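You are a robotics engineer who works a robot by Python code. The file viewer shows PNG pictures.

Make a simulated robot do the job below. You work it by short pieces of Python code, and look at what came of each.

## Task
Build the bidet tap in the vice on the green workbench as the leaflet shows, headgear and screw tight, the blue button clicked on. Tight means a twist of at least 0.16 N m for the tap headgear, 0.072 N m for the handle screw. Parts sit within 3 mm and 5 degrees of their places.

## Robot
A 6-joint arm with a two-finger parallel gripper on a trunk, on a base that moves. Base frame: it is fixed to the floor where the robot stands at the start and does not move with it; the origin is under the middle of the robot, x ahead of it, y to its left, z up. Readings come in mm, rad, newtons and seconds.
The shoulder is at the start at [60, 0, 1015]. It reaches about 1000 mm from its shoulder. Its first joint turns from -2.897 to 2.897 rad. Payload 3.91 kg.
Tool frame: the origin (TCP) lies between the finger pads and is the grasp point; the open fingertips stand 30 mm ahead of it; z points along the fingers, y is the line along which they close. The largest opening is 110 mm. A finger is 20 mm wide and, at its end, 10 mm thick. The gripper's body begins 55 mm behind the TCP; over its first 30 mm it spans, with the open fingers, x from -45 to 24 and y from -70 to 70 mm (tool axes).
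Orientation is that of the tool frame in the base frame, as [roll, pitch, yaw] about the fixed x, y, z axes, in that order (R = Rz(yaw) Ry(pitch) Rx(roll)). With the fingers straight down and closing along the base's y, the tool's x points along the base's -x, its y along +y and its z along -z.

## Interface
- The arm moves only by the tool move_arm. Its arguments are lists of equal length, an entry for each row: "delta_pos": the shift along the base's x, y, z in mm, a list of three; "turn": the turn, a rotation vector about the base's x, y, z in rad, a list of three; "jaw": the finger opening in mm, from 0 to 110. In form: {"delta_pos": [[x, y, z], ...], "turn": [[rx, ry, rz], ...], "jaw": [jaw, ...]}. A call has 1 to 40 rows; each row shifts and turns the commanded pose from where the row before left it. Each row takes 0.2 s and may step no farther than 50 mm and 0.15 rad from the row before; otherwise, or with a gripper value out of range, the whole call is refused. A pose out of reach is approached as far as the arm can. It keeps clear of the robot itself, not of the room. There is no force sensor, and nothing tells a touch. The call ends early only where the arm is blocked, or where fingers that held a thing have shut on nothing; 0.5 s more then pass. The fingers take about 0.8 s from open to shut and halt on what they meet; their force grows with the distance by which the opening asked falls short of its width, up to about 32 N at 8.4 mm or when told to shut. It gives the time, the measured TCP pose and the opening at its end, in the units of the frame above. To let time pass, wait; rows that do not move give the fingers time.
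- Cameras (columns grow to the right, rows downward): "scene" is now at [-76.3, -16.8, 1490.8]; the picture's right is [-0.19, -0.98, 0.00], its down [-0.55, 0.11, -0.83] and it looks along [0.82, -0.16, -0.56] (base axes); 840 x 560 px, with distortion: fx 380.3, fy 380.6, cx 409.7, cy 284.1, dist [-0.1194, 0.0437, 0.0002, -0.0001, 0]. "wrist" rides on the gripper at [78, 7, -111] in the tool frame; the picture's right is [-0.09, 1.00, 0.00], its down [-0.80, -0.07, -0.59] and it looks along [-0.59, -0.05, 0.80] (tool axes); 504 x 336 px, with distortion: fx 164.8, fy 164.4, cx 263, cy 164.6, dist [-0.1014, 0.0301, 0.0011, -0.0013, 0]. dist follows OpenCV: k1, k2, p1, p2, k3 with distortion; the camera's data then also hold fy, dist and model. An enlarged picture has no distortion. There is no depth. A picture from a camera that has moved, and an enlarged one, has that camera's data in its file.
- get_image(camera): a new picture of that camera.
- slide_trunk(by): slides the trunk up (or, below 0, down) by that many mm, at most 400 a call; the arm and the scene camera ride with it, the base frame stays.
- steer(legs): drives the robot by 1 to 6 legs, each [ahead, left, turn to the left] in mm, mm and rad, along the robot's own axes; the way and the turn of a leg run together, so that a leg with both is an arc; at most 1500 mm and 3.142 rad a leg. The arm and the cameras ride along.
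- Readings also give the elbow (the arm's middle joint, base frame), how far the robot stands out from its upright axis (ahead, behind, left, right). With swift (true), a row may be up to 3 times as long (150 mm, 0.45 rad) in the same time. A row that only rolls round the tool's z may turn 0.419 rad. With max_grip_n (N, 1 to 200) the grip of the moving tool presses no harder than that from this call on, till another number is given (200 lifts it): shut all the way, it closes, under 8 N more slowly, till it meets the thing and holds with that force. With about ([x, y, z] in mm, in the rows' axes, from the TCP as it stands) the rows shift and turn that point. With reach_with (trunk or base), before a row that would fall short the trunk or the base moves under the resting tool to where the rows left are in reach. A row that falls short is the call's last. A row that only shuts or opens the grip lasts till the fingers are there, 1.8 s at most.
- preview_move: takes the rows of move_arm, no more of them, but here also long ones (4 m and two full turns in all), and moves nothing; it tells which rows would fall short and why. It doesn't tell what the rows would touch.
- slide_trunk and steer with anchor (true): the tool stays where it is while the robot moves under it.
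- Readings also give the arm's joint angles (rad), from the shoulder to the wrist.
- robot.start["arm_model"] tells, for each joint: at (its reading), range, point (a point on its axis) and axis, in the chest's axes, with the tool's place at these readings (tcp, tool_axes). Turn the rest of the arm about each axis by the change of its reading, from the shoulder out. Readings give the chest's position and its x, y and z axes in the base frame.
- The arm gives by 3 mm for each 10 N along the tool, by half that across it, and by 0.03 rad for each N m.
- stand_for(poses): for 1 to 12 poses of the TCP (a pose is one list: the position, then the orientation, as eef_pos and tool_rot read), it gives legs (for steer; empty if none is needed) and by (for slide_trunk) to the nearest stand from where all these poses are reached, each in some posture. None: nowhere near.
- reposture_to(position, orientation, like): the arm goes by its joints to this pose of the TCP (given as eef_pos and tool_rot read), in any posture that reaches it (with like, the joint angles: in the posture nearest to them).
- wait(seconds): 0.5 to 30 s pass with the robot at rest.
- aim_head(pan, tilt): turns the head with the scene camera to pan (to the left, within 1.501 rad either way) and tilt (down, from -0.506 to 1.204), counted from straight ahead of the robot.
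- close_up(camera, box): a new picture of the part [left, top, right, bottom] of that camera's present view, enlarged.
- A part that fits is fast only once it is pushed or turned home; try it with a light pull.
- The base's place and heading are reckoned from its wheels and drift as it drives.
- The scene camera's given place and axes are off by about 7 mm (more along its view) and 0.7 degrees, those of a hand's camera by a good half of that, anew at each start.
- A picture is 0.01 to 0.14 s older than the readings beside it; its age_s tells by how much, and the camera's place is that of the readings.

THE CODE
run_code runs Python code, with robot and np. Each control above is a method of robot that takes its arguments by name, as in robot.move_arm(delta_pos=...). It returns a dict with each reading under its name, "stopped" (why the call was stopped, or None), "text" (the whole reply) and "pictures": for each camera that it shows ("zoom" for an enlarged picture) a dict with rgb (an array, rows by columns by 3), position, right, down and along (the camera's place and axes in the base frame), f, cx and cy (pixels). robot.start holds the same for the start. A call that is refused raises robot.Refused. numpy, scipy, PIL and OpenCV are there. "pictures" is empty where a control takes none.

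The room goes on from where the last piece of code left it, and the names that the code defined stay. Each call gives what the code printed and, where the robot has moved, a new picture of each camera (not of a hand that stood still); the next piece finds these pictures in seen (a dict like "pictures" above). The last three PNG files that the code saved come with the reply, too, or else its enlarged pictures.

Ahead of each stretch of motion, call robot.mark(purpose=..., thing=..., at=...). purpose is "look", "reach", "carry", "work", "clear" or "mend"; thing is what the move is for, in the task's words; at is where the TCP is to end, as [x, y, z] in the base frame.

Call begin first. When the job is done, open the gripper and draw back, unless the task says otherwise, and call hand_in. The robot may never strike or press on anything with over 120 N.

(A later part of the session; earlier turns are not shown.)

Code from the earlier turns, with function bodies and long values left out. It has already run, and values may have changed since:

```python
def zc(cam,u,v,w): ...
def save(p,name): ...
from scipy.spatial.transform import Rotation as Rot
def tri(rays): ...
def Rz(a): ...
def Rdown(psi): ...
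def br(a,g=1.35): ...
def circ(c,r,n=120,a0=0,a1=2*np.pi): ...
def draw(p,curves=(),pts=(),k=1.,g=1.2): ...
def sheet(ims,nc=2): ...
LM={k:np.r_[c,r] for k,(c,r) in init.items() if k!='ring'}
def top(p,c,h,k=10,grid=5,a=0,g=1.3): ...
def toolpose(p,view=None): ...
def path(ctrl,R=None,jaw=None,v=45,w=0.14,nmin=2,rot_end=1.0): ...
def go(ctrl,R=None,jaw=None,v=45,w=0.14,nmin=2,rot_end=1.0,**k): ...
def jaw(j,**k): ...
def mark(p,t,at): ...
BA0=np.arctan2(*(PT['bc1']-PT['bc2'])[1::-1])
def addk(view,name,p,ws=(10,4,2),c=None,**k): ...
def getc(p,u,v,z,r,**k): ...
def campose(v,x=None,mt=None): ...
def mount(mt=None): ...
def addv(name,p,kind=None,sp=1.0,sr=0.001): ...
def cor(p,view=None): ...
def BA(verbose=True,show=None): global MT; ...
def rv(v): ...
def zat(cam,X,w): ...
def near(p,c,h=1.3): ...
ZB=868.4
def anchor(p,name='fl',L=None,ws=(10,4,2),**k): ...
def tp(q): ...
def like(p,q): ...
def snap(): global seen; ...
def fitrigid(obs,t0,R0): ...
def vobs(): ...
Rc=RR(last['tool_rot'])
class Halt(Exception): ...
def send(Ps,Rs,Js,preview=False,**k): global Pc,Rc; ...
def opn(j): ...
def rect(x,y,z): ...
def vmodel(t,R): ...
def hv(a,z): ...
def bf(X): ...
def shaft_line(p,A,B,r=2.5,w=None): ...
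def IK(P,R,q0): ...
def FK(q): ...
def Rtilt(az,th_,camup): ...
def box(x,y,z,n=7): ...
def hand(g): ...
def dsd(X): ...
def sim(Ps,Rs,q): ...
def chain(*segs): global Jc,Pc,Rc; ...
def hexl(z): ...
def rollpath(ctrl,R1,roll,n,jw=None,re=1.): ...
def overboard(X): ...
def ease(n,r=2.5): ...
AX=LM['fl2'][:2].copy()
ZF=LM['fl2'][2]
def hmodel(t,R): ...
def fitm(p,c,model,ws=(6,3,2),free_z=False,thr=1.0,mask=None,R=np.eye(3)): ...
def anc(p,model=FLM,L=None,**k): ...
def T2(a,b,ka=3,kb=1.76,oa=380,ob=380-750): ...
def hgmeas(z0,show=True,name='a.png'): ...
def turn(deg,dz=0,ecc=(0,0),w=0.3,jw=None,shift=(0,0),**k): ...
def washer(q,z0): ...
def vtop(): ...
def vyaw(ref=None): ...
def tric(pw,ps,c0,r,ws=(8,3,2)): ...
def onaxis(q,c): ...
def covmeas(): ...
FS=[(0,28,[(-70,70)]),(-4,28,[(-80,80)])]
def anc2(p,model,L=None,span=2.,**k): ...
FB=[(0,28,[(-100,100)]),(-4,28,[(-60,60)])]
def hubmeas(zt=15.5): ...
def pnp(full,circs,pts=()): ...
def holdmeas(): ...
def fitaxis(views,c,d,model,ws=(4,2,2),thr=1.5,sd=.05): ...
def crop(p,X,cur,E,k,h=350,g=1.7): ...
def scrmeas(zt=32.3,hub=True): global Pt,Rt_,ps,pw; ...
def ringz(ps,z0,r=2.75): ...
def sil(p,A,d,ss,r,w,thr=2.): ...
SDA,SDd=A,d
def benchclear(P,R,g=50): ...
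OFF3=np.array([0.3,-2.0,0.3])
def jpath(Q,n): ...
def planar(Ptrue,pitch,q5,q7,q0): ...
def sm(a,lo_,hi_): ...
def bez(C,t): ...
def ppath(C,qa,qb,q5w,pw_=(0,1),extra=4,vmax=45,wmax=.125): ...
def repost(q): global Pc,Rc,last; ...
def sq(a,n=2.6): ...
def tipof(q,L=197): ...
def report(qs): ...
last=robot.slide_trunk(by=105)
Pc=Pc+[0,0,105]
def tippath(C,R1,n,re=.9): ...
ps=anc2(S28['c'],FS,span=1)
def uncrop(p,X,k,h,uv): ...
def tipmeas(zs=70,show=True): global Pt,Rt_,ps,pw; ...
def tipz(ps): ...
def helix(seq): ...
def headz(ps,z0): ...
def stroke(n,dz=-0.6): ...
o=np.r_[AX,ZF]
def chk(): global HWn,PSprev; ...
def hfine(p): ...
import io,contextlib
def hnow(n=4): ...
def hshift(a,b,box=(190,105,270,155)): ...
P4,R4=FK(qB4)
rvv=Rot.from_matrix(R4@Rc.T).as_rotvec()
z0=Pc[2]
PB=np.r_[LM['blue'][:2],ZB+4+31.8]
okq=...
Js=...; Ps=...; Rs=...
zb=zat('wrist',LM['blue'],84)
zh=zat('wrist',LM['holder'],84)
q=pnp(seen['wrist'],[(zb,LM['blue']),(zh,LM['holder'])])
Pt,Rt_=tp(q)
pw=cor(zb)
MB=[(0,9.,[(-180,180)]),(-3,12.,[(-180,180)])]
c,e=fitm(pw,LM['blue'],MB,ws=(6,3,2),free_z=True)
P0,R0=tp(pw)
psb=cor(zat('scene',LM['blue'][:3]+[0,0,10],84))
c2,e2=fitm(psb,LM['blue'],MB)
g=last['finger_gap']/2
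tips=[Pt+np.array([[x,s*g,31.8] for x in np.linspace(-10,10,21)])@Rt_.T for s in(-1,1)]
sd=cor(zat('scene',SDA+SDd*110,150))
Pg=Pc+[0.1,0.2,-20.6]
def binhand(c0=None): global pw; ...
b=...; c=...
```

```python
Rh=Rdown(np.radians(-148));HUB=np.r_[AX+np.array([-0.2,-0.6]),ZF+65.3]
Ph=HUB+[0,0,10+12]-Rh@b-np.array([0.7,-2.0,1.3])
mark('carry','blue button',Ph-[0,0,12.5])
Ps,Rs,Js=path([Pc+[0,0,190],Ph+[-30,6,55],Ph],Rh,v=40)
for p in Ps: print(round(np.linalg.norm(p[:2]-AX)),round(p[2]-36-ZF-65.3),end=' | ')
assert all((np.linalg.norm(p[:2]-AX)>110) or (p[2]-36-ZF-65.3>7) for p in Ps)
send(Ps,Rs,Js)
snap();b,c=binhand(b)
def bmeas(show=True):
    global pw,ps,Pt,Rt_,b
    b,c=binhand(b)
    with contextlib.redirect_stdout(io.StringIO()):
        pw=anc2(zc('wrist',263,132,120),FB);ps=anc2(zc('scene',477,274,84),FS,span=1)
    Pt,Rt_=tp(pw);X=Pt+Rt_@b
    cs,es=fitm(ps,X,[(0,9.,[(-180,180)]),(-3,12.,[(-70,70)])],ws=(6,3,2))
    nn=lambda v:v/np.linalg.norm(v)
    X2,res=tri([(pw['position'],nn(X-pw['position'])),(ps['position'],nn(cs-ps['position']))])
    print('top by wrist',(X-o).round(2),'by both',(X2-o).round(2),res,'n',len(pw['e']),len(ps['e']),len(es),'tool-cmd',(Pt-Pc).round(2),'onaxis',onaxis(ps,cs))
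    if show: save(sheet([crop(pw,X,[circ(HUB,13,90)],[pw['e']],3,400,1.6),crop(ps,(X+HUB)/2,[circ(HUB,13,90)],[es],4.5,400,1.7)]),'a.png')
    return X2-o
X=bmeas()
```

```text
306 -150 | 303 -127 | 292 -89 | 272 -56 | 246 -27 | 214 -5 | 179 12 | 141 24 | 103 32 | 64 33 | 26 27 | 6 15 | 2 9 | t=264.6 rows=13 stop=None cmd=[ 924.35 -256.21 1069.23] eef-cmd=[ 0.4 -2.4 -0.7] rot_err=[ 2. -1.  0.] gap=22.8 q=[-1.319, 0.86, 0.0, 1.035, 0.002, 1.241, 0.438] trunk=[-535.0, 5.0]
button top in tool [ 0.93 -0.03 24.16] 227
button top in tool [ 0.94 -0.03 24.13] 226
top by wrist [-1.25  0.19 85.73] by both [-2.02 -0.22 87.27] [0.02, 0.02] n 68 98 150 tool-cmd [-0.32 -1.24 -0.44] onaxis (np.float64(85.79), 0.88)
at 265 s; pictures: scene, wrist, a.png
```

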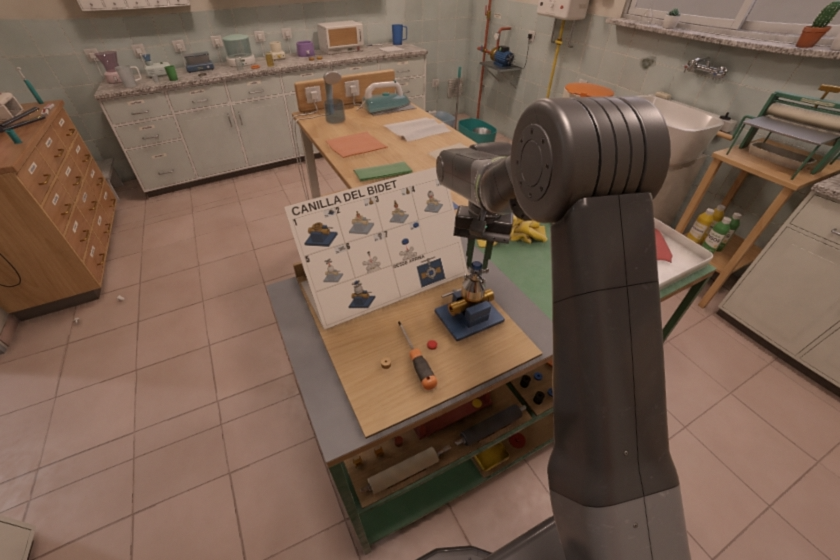

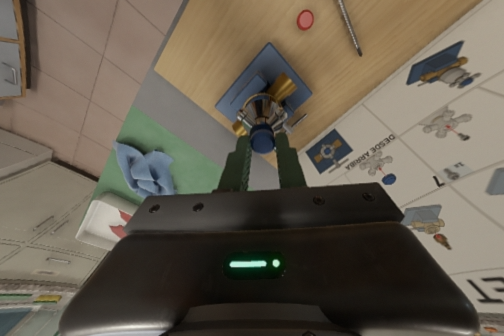

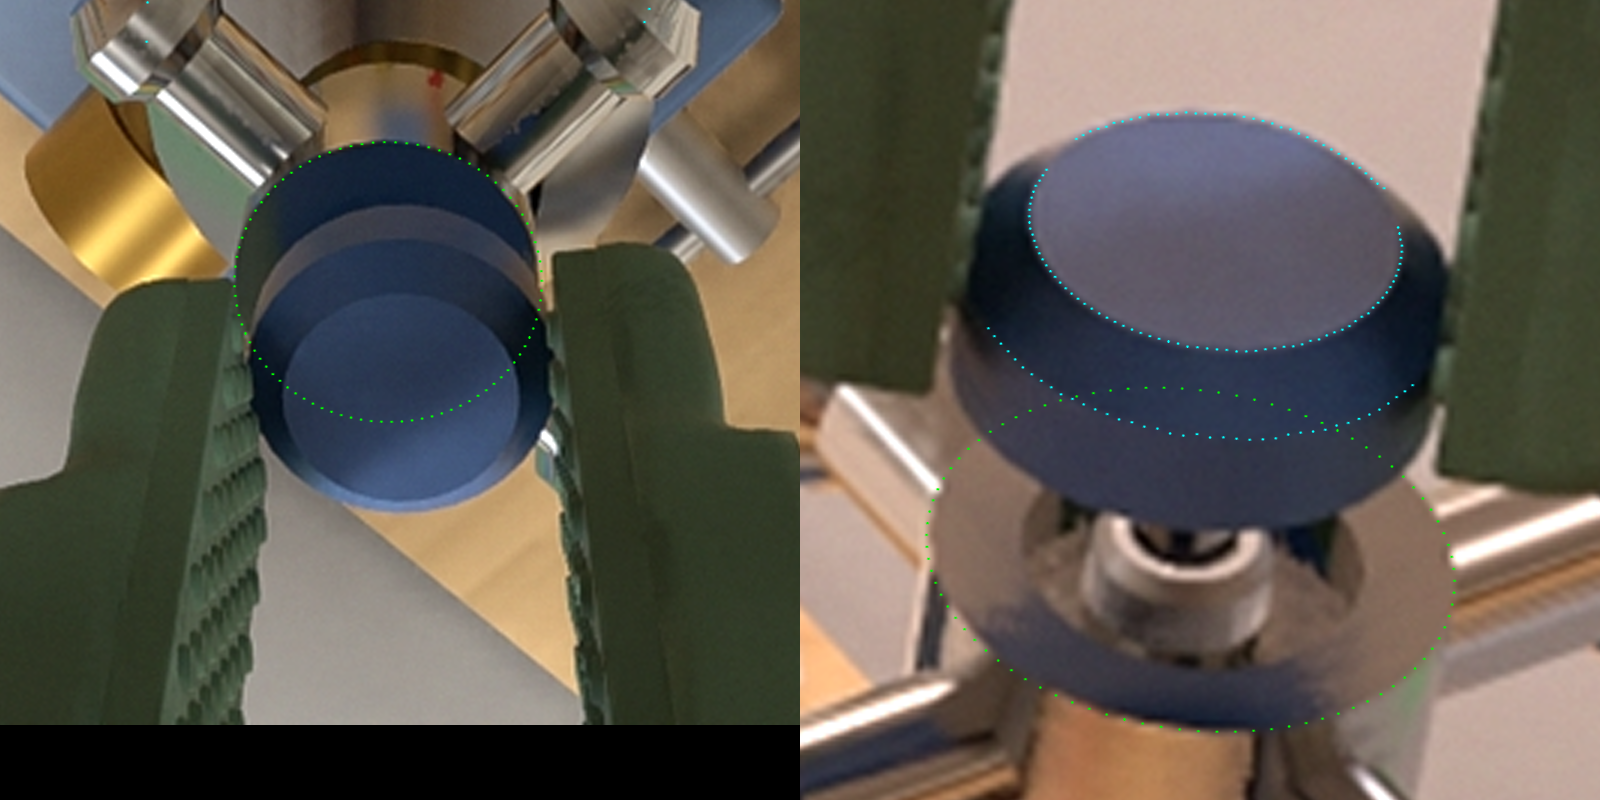

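```python
def bmeas2(show=True,arcw=(-55,55),arcs=(-95,95)):
    global pw,ps,Pt,Rt_,b
    b,c=binhand(b)
    with contextlib.redirect_stdout(io.StringIO()):
        pw=anc2(zc('wrist',263,132,120),FB);ps=anc2(zc('scene',477,274,84),FS,span=1)
    hw,ew=fitm(pw,HUB,[(0,13.,[arcw])],ws=(4,2,1.5));hs,es_=fitm(ps,HUB,[(0,13.,[arcs])],ws=(3,2,1.5))
    print('hub by wrist',(hw-o).round(2),len(ew),'by scene',(hs-o).round(2),len(es_))
    pw['position']=pw['position']+HUB-hw;ps['position']=ps['position']+HUB-hs
    Pt,Rt_=tp(pw);X=Pt+Rt_@b
    cs,es=fitm(ps,X,[(0,9.,[(-180,180)]),(-3,12.,[(-70,70)])],ws=(6,3,2))
    # unknown: the hand camera's shift along its ray to the hub
    nn=lambda v:v/np.linalg.norm(v);d=nn(HUB-pw['position'])
    X2,res=tri([(X-d*100,d),(ps['position'],nn(cs-ps['position']))])
    print('top rel hub: wrist',(X-HUB).round(2),'both',(X2-HUB).round(2),res,'tool-cmd',(Pt-Pc).round(2),'axis',Rt_[:,2].round(4))
    if show: save(sheet([crop(pw,X,[circ(HUB,13,90)],[ew],3,360,1.6),crop(ps,(X+HUB)/2,[circ(HUB,13,90),circ(cs-[0,0,9.5],12,90)],[es],4.5,400,1.7)]),'a.png')
    return X-HUB,X2-HUB
r_=bmeas2()
```

```text
button top in tool [ 0.93 -0.03 24.14] 226
hub by wrist [-0.18 -0.76 65.3 ] 34 by scene [-0.01 -0.67 65.3 ] 58
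top rel hub: wrist [-1.07  0.96 20.41] both [-1.58  0.7  21.57] [0.01, 0.01] tool-cmd [-0.35 -1.08 -0.44] axis [ 0.0016  0.0021 -1.    ]
at 265 s; pictures: a.png
```

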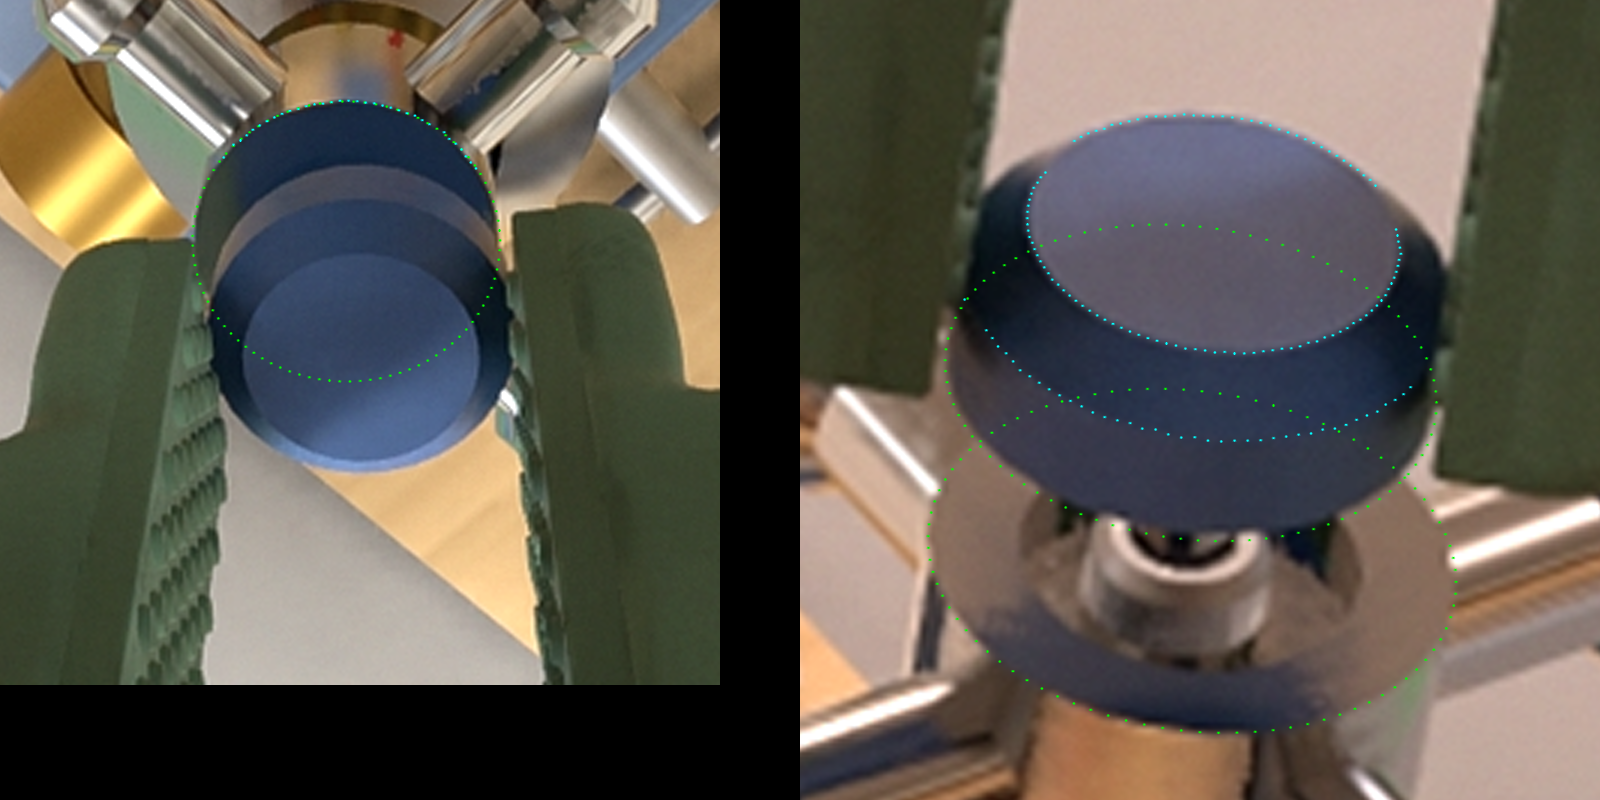

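```python
P1=Pc+[1.3,-0.8,-7.3]
mark('carry','blue button',P1-[0,0,5])
go([Pc+[1.3,-0.8,-2],P1],v=4)
r_=bmeas2(arcw=(-45,45),arcs=(-80,80))
```

```text
t=266.0 rows=2 stop=None cmd=[ 925.65 -257.01 1061.93] eef-cmd=[ 0.5 -2.4 -0.8] rot_err=[ 3. -0.  0.] gap=22.8 q=[-1.316, 0.867, 0.0, 1.042, 0.002, 1.227, 0.435] trunk=[-535.0, 5.0]
button top in tool [ 0.95 -0.03 24.13] 226
hub by wrist [ 0.08 -0.64 65.3 ] 29 by scene [ 0.05 -0.67 65.3 ] 51
top rel hub: wrist [ 0.23 -0.51 15.18] both [ 0.26 -0.46 15.06] [0.03, 0.03] tool-cmd [-0.32 -1.74  1.6 ] axis [ 0.0008  0.0022 -1.    ]
at 266 s; pictures: scene, wrist, a.png
```

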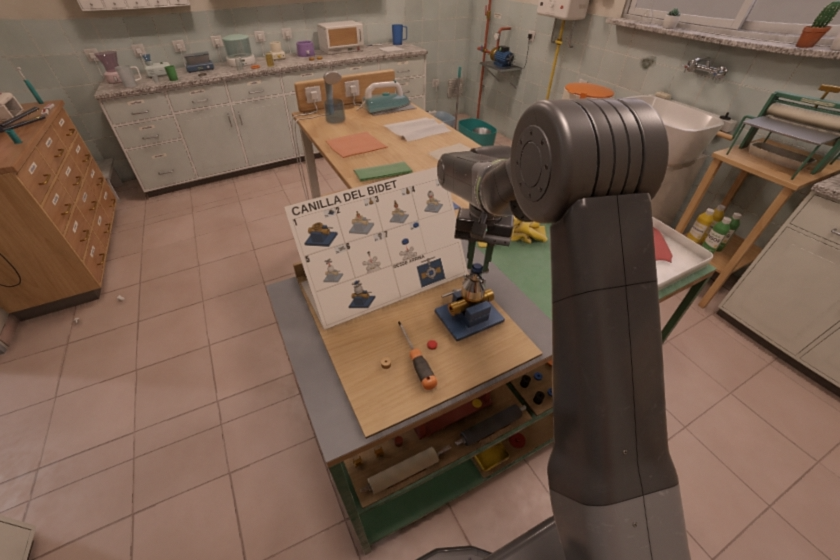

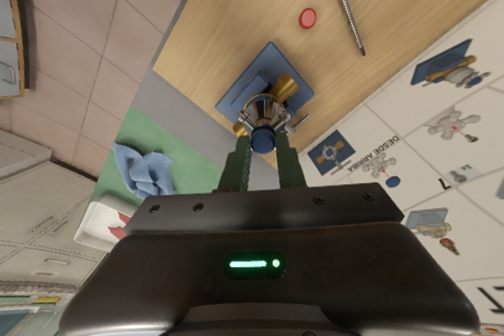

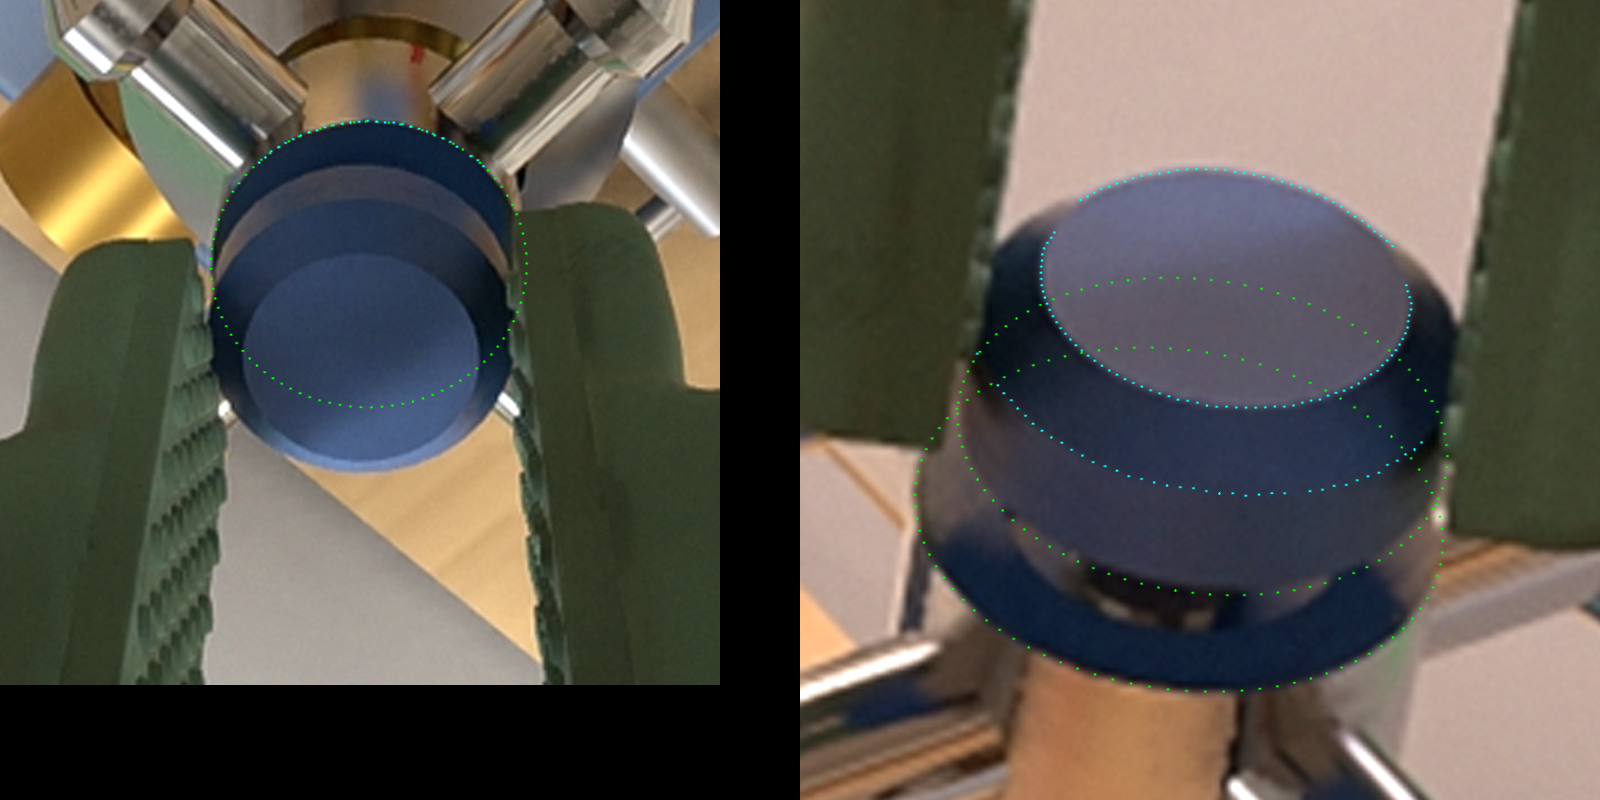

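```python
P1=Pc+[-0.2,0.6,-7.5]
mark('work','blue button',P1)
go([Pc+[-0.2,0.6,-1.5],P1],v=2.5)
r_=bmeas2(arcw=(-40,40),arcs=(-70,70))
```

```text
t=267.3 rows=6 stop=None cmd=[ 925.45 -256.41 1054.43] eef-cmd=[ 0.3 -1.7  2.2] rot_err=[ 3. -0.  0.] gap=22.8 q=[-1.318, 0.874, 0.0, 1.044, 0.003, 1.216, 0.435] trunk=[-535.0, 5.0]
button top in tool [ 0.98 -0.01 24.07] 221
hub by wrist [-0.3  -1.84 65.3 ] 26 by scene [ 0.06 -0.7  65.3 ] 45
top rel hub: wrist [-1.74 -0.87 11.12] both [-2.46 -1.24 12.62] [0.0, 0.0] tool-cmd [-2.05 -2.74  4.98] axis [ 0.001   0.0041 -1.    ]
at 267 s; pictures: scene, wrist, a.png
```

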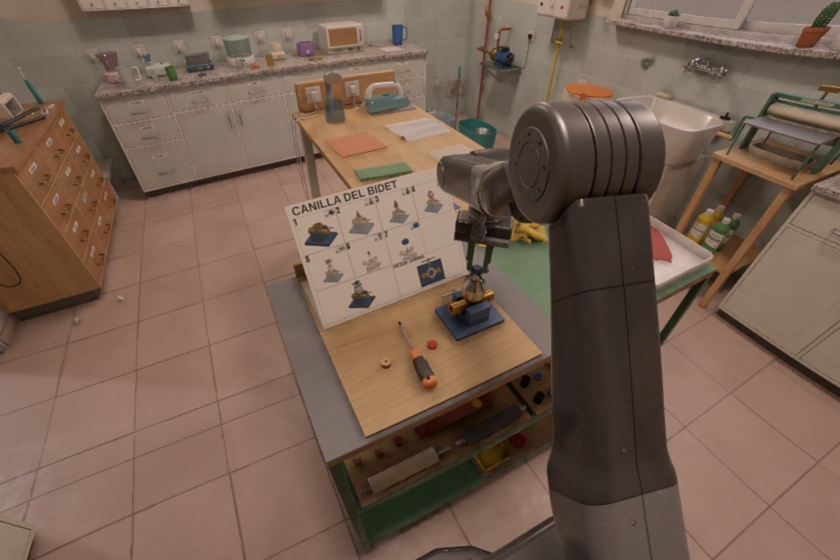

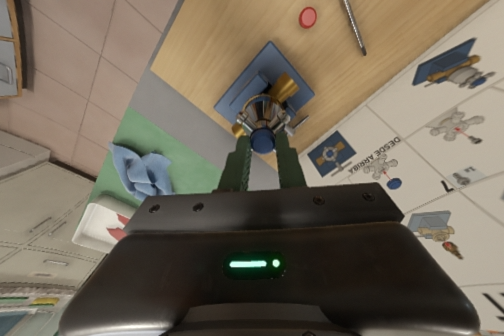

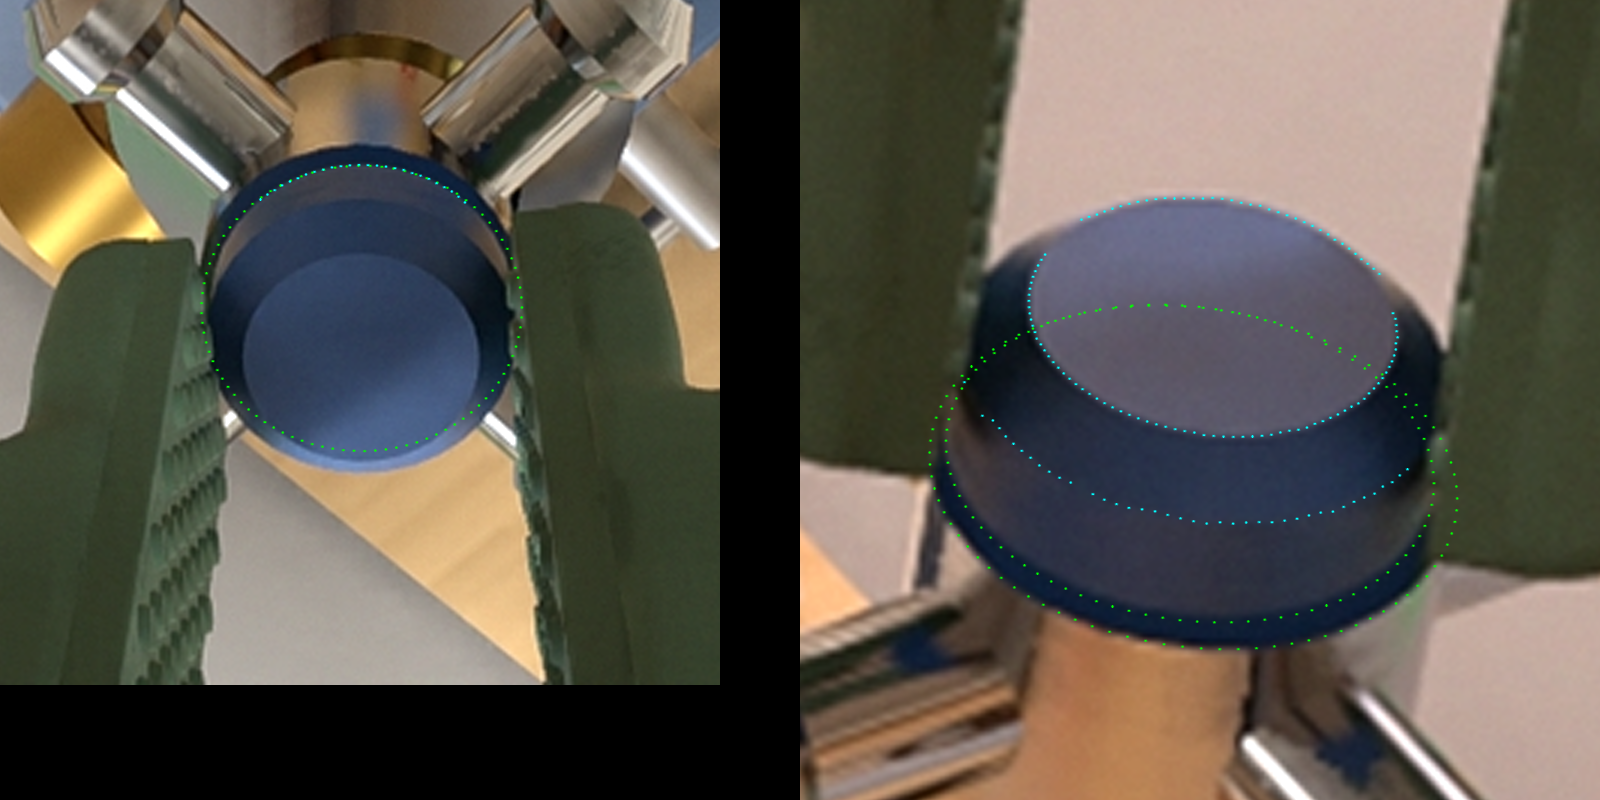

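```python
def bscene(z0=75.5):
    global ps
    with contextlib.redirect_stdout(io.StringIO()): ps=anc2(zc('scene',477,274,84),FS,span=1)
    best=None
    for dz in np.arange(-2,2.1,1.):
        try: cs,es=fitm(ps,np.r_[HUB[:2],ZF+z0+dz],[(0,9.,[(-180,180)]),(-3,12.,[(-70,70)])],ws=(4,2,1.5))
        except Exception: continue
        if best is None or len(es)>len(best[1]): best=cs,es
    cs,es=best;hs,eh=fitm(ps,HUB,[(0,13.,[(-60,60)])],ws=(2,1.5,1.5))
    print('button on axis',onaxis(ps,cs),len(es),'hub on axis',onaxis(ps,hs),len(eh));return cs,hs
cs,hs=bscene()
pw=cor(zc('wrist',263,132,120));P0,R0=tp(pw);X=P0+R0@b
hw,ew=fitm(pw,X-[0,0,10.5],[(0,13.,[(-50,50)])],ws=(3,2,1.5),thr=2)
nn=lambda v:v/np.linalg.norm(v);d=nn(hw-pw['position']);Xr=X-hw+hs
X2,res=tri([(Xr-d*100,d),(ps['position'],nn(cs-ps['position']))]);print((X2-hs).round(2),res,len(ew))
save(sheet([crop(pw,X,[],[ew],3,360,1.6),crop(ps,(cs+hs)/2,[],[],4.5,400,2.2)]),'a.png')
```

```text
button on axis (np.float64(75.36), -0.34) 149 hub on axis (np.float64(65.02), -0.63) 40
[ 0.07  0.33 10.14] [0.05, 0.05] 32
at 267 s; pictures: a.png
```

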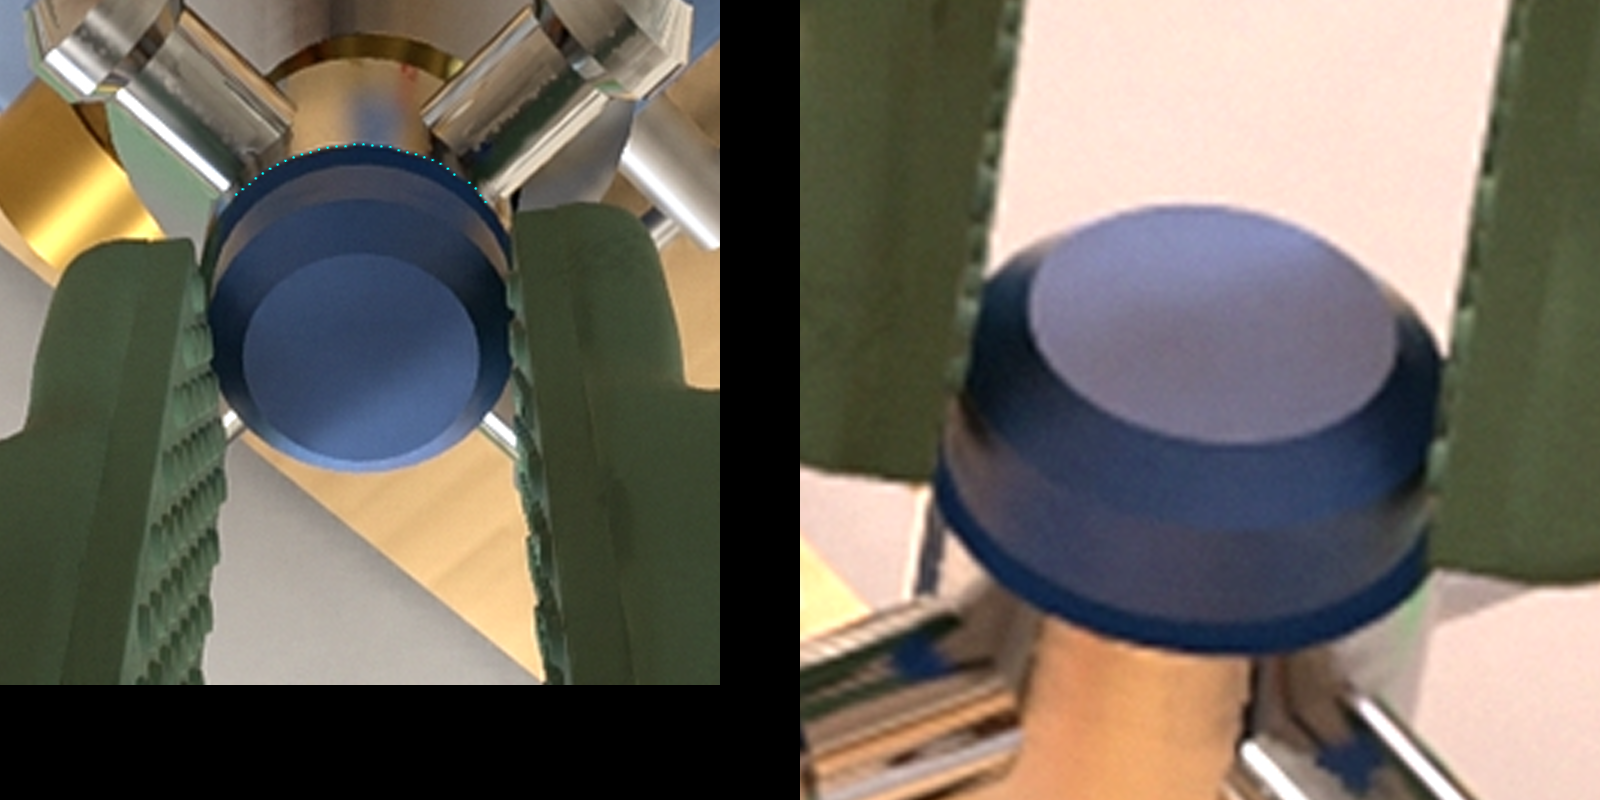

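```python
P1=Pc+[0,0,-4]
mark('work','blue button',P1)
PSb=ps
go([P1],v=1.8)
b,c=binhand(b);cs,hs=bscene(74.5)
save(sheet([crop(PSb,HUB+[0,0,5],[],[],4.5,400,2.2),crop(ps,HUB+[0,0,5],[],[],4.5,400,2.2)]),'a.png')
```

```text
t=268.2 rows=4 stop=None cmd=[ 925.45 -256.41 1050.43] eef-cmd=[ 0.6 -3.1  6.1] rot_err=[ 4. -2.  0.] gap=22.8 q=[-1.318, 0.878, 0.0, 1.044, 0.002, 1.213, 0.435] trunk=[-535.0, 5.0]
button top in tool [ 0.94 -0.03 24.14] 220
button on axis (np.float64(74.2), -0.53) 150 hub on axis (np.float64(64.99), -0.6) 40
at 268 s; pictures: scene, wrist, a.png
```

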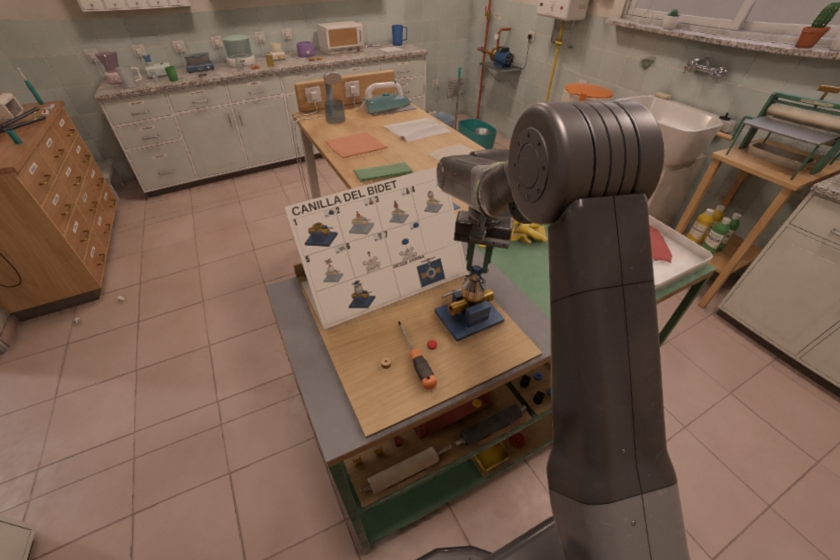

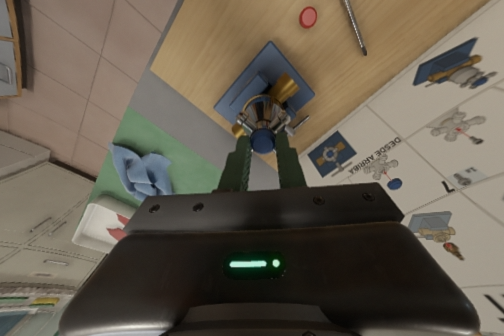

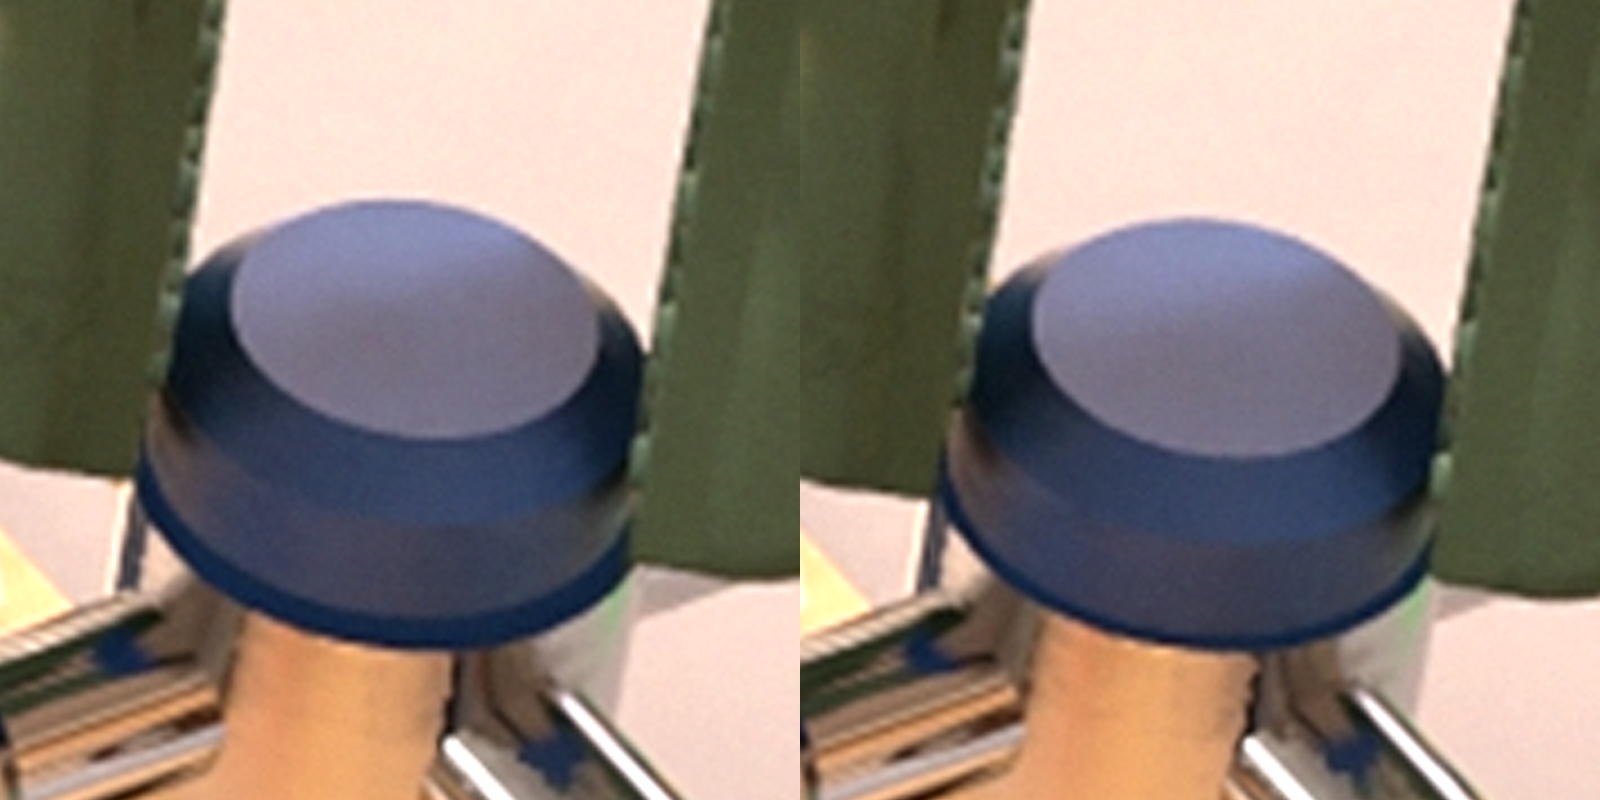

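```python
P1=Pc+[0,0,-2.5]
mark('work','blue button',P1)
go([P1],v=1.8)
b,c=binhand(b);cs,hs=bscene(74.5)
```

```text
t=268.7 rows=2 stop=None cmd=[ 925.45 -256.41 1047.93] eef-cmd=[ 0.6 -3.1  8.6] rot_err=[ 5. -3.  1.] gap=22.8 q=[-1.318, 0.88, 0.0, 1.044, 0.002, 1.213, 0.436] trunk=[-535.0, 5.0]
button top in tool [ 0.97 -0.04 24.08] 221
button on axis (np.float64(74.2), -0.51) 151 hub on axis (np.float64(65.01), -0.6) 40
at 269 s; pictures: scene, wrist, 605_zoom.png, 606_zoom.png
```

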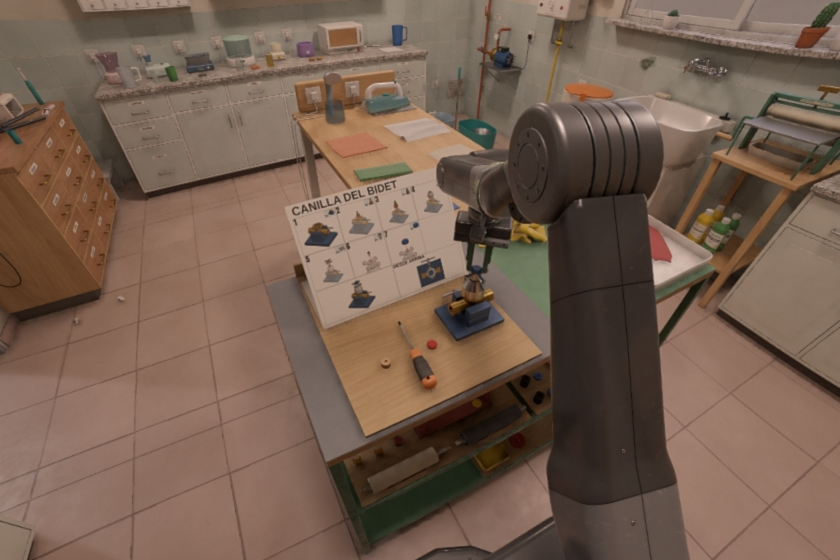

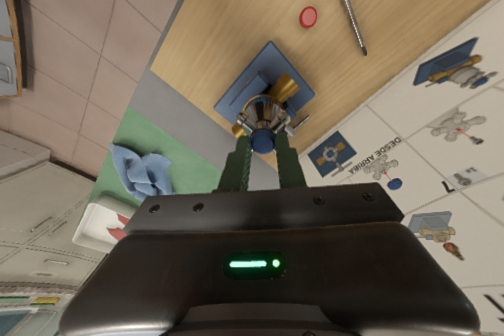

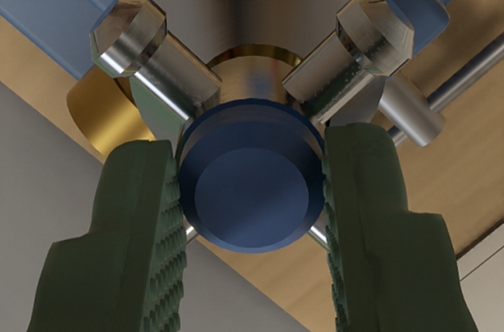

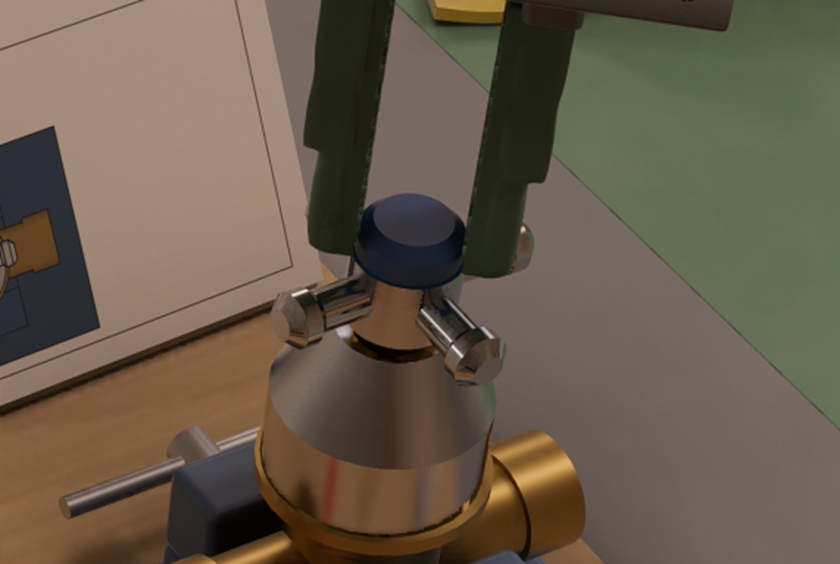

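```python
P1=np.r_[Pc[:2],1058.2]
mark('work','blue button',P1)
go([P1],v=2.5)
b,c=binhand(b);cs,hs=bscene(74.5)
save(sheet([crop(PSb,HUB+[0,0,5],[],[],4.5,400,2.2),crop(ps,HUB+[0,0,5],[],[],4.5,400,2.2)]),'a.png')
```

```text
t=270.2 rows=7 stop=None cmd=[ 925.45 -256.41 1058.2 ] eef-cmd=[ 0.7 -3.  -1.7] rot_err=[1. 2. 1.] gap=22.8 q=[-1.318, 0.874, 0.0, 1.047, 0.002, 1.216, 0.435] trunk=[-535.0, 5.0]
button top in tool [ 0.97 -0.03 24.12] 222
button on axis (np.float64(74.22), -0.5) 151 hub on axis (np.float64(65.02), -0.56) 40
at 270 s; pictures: scene, wrist, a.png
```

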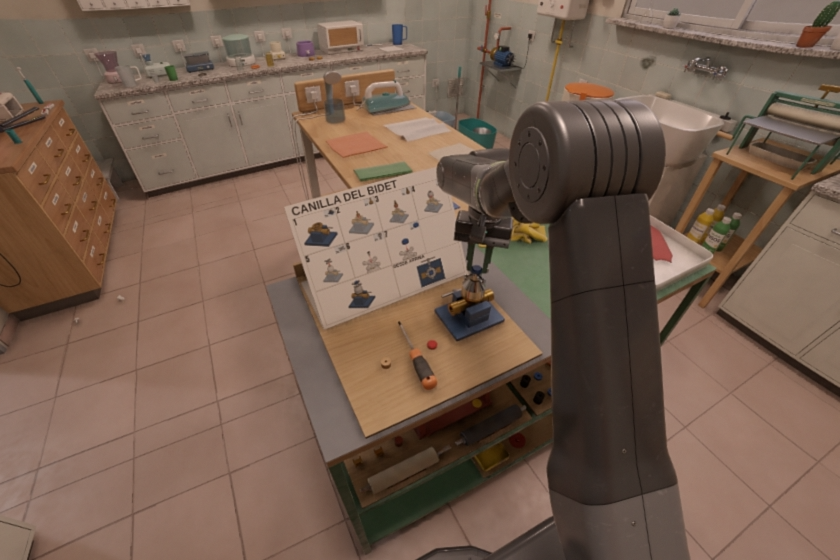

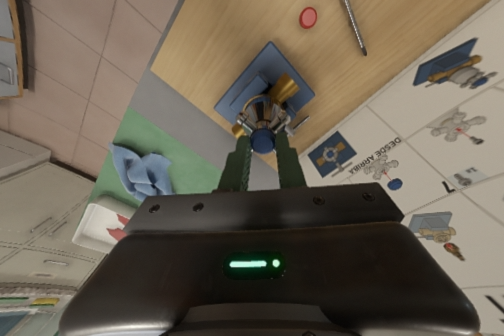

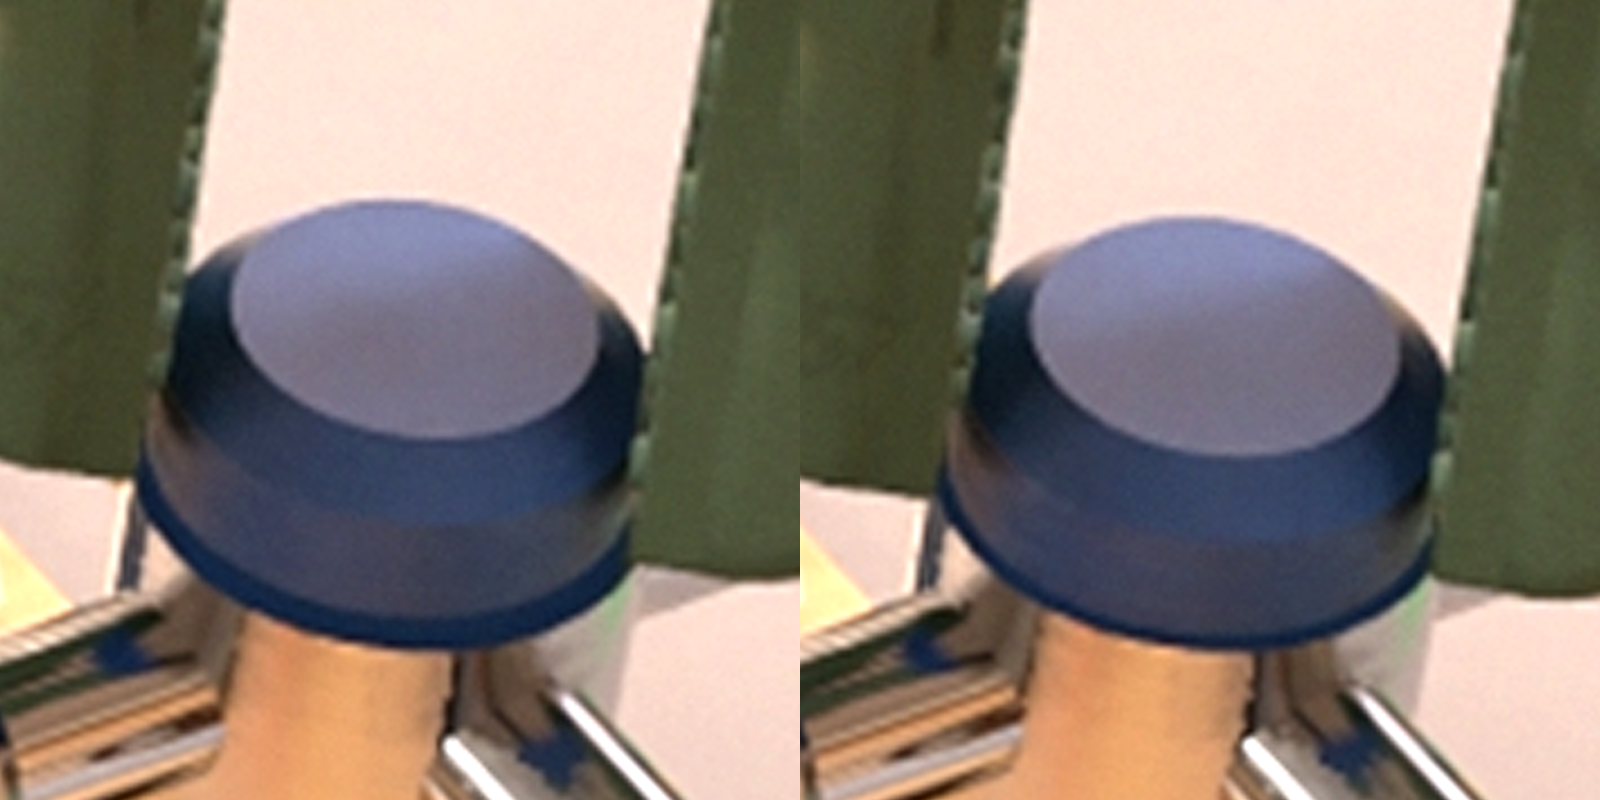

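```python
mark('clear','blue button',Pc)
jaw(44,max_grip_n=200)
print(last['finger_gap'])
b2,c=binhand(b+[0,0,1.5]);cs,hs=bscene(74.5)
save(sheet([crop(pw,c,[circ(c,9,60),circ(c-[0,0,3],12,60)],[],3,400,1.6),crop(ps,HUB+[0,0,5],[],[],4.5,400,2.2)]),'a.png')
```

```text
t=271.3 rows=1 stop=None cmd=[ 925.45 -256.41 1058.2 ] eef-cmd=[-0.3 -1.8  0. ] rot_err=[1. 2. 1.] gap=43.8 q=[-1.318, 0.874, 0.0, 1.042, 0.003, 1.223, 0.435] trunk=[-535.0, 5.0]
43.8
button top in tool [ 1.48 -0.02 26.16] 234
button on axis (np.float64(74.16), -0.6) 154 hub on axis (np.float64(65.0), -0.59) 40
at 271 s; pictures: scene, wrist, a.png
```

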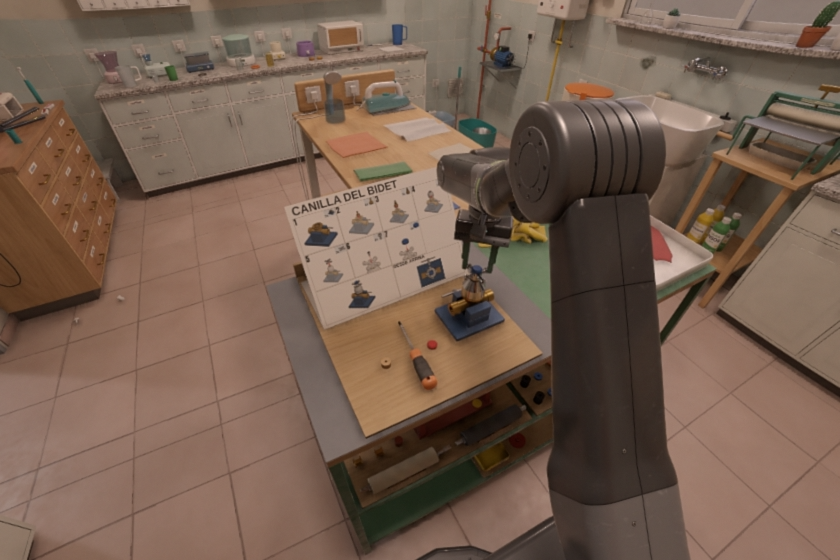

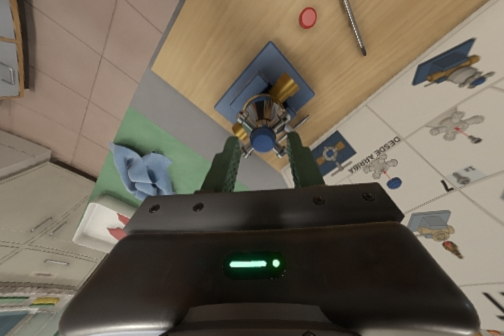

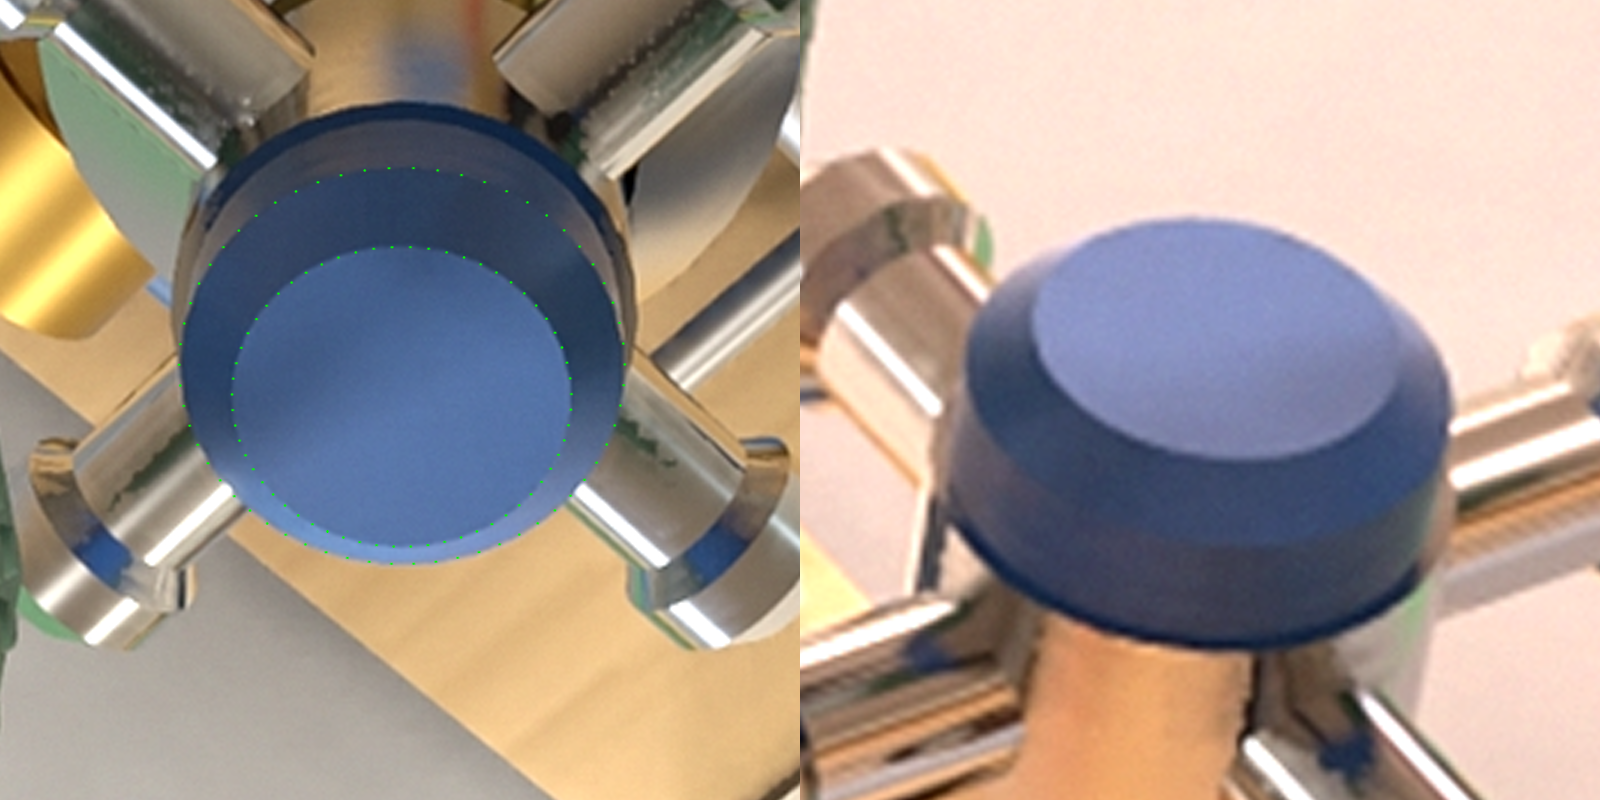

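```python
Pe=Pc+[-20,-70,150]
mark('clear','bidet tap',Pe)
go([Pc+[0,0,110],Pe],jaw=70,v=35)
snap()
cs,hs=bscene(74.5)
with contextlib.redirect_stdout(io.StringIO()):
    pwf=cor(zat('wrist',o+[0,0,30],110))
c,e=fitm(pwf,HUB+[0,0,9.1],MB,ws=(6,3,2));pwf['position']=pwf['position']+HUB+[0,0,9.1]-c
save(sheet([br(zc('scene',470,300,140)['rgb'],1.3),top(pwf,o+[0,0,58],46,6,grid=10,a=BA0)]),'a.png')
save(sheet([br(zc('scene',431,271,84)['rgb'],1.3),br(zc('scene',362,294,84)['rgb'],1.3)]),'b.png')
save(br(zc('scene',420,300,420)['rgb'],1.2),'c.png')
```

```text
t=273.2 rows=8 stop=None cmd=[ 905.45 -326.41 1208.2 ] eef-cmd=[ 2.  -1.1  0.5] rot_err=[1. 2. 1.] gap=69.9 q=[-1.278, 0.599, 0.0, 1.079, 0.003, 1.461, 0.396] trunk=[-535.0, 5.0]
button on axis (np.float64(74.13), -0.63) 149 hub on axis (np.float64(64.98), -0.63) 40
at 273 s; pictures: scene, wrist, a.png, b.png, c.png
```

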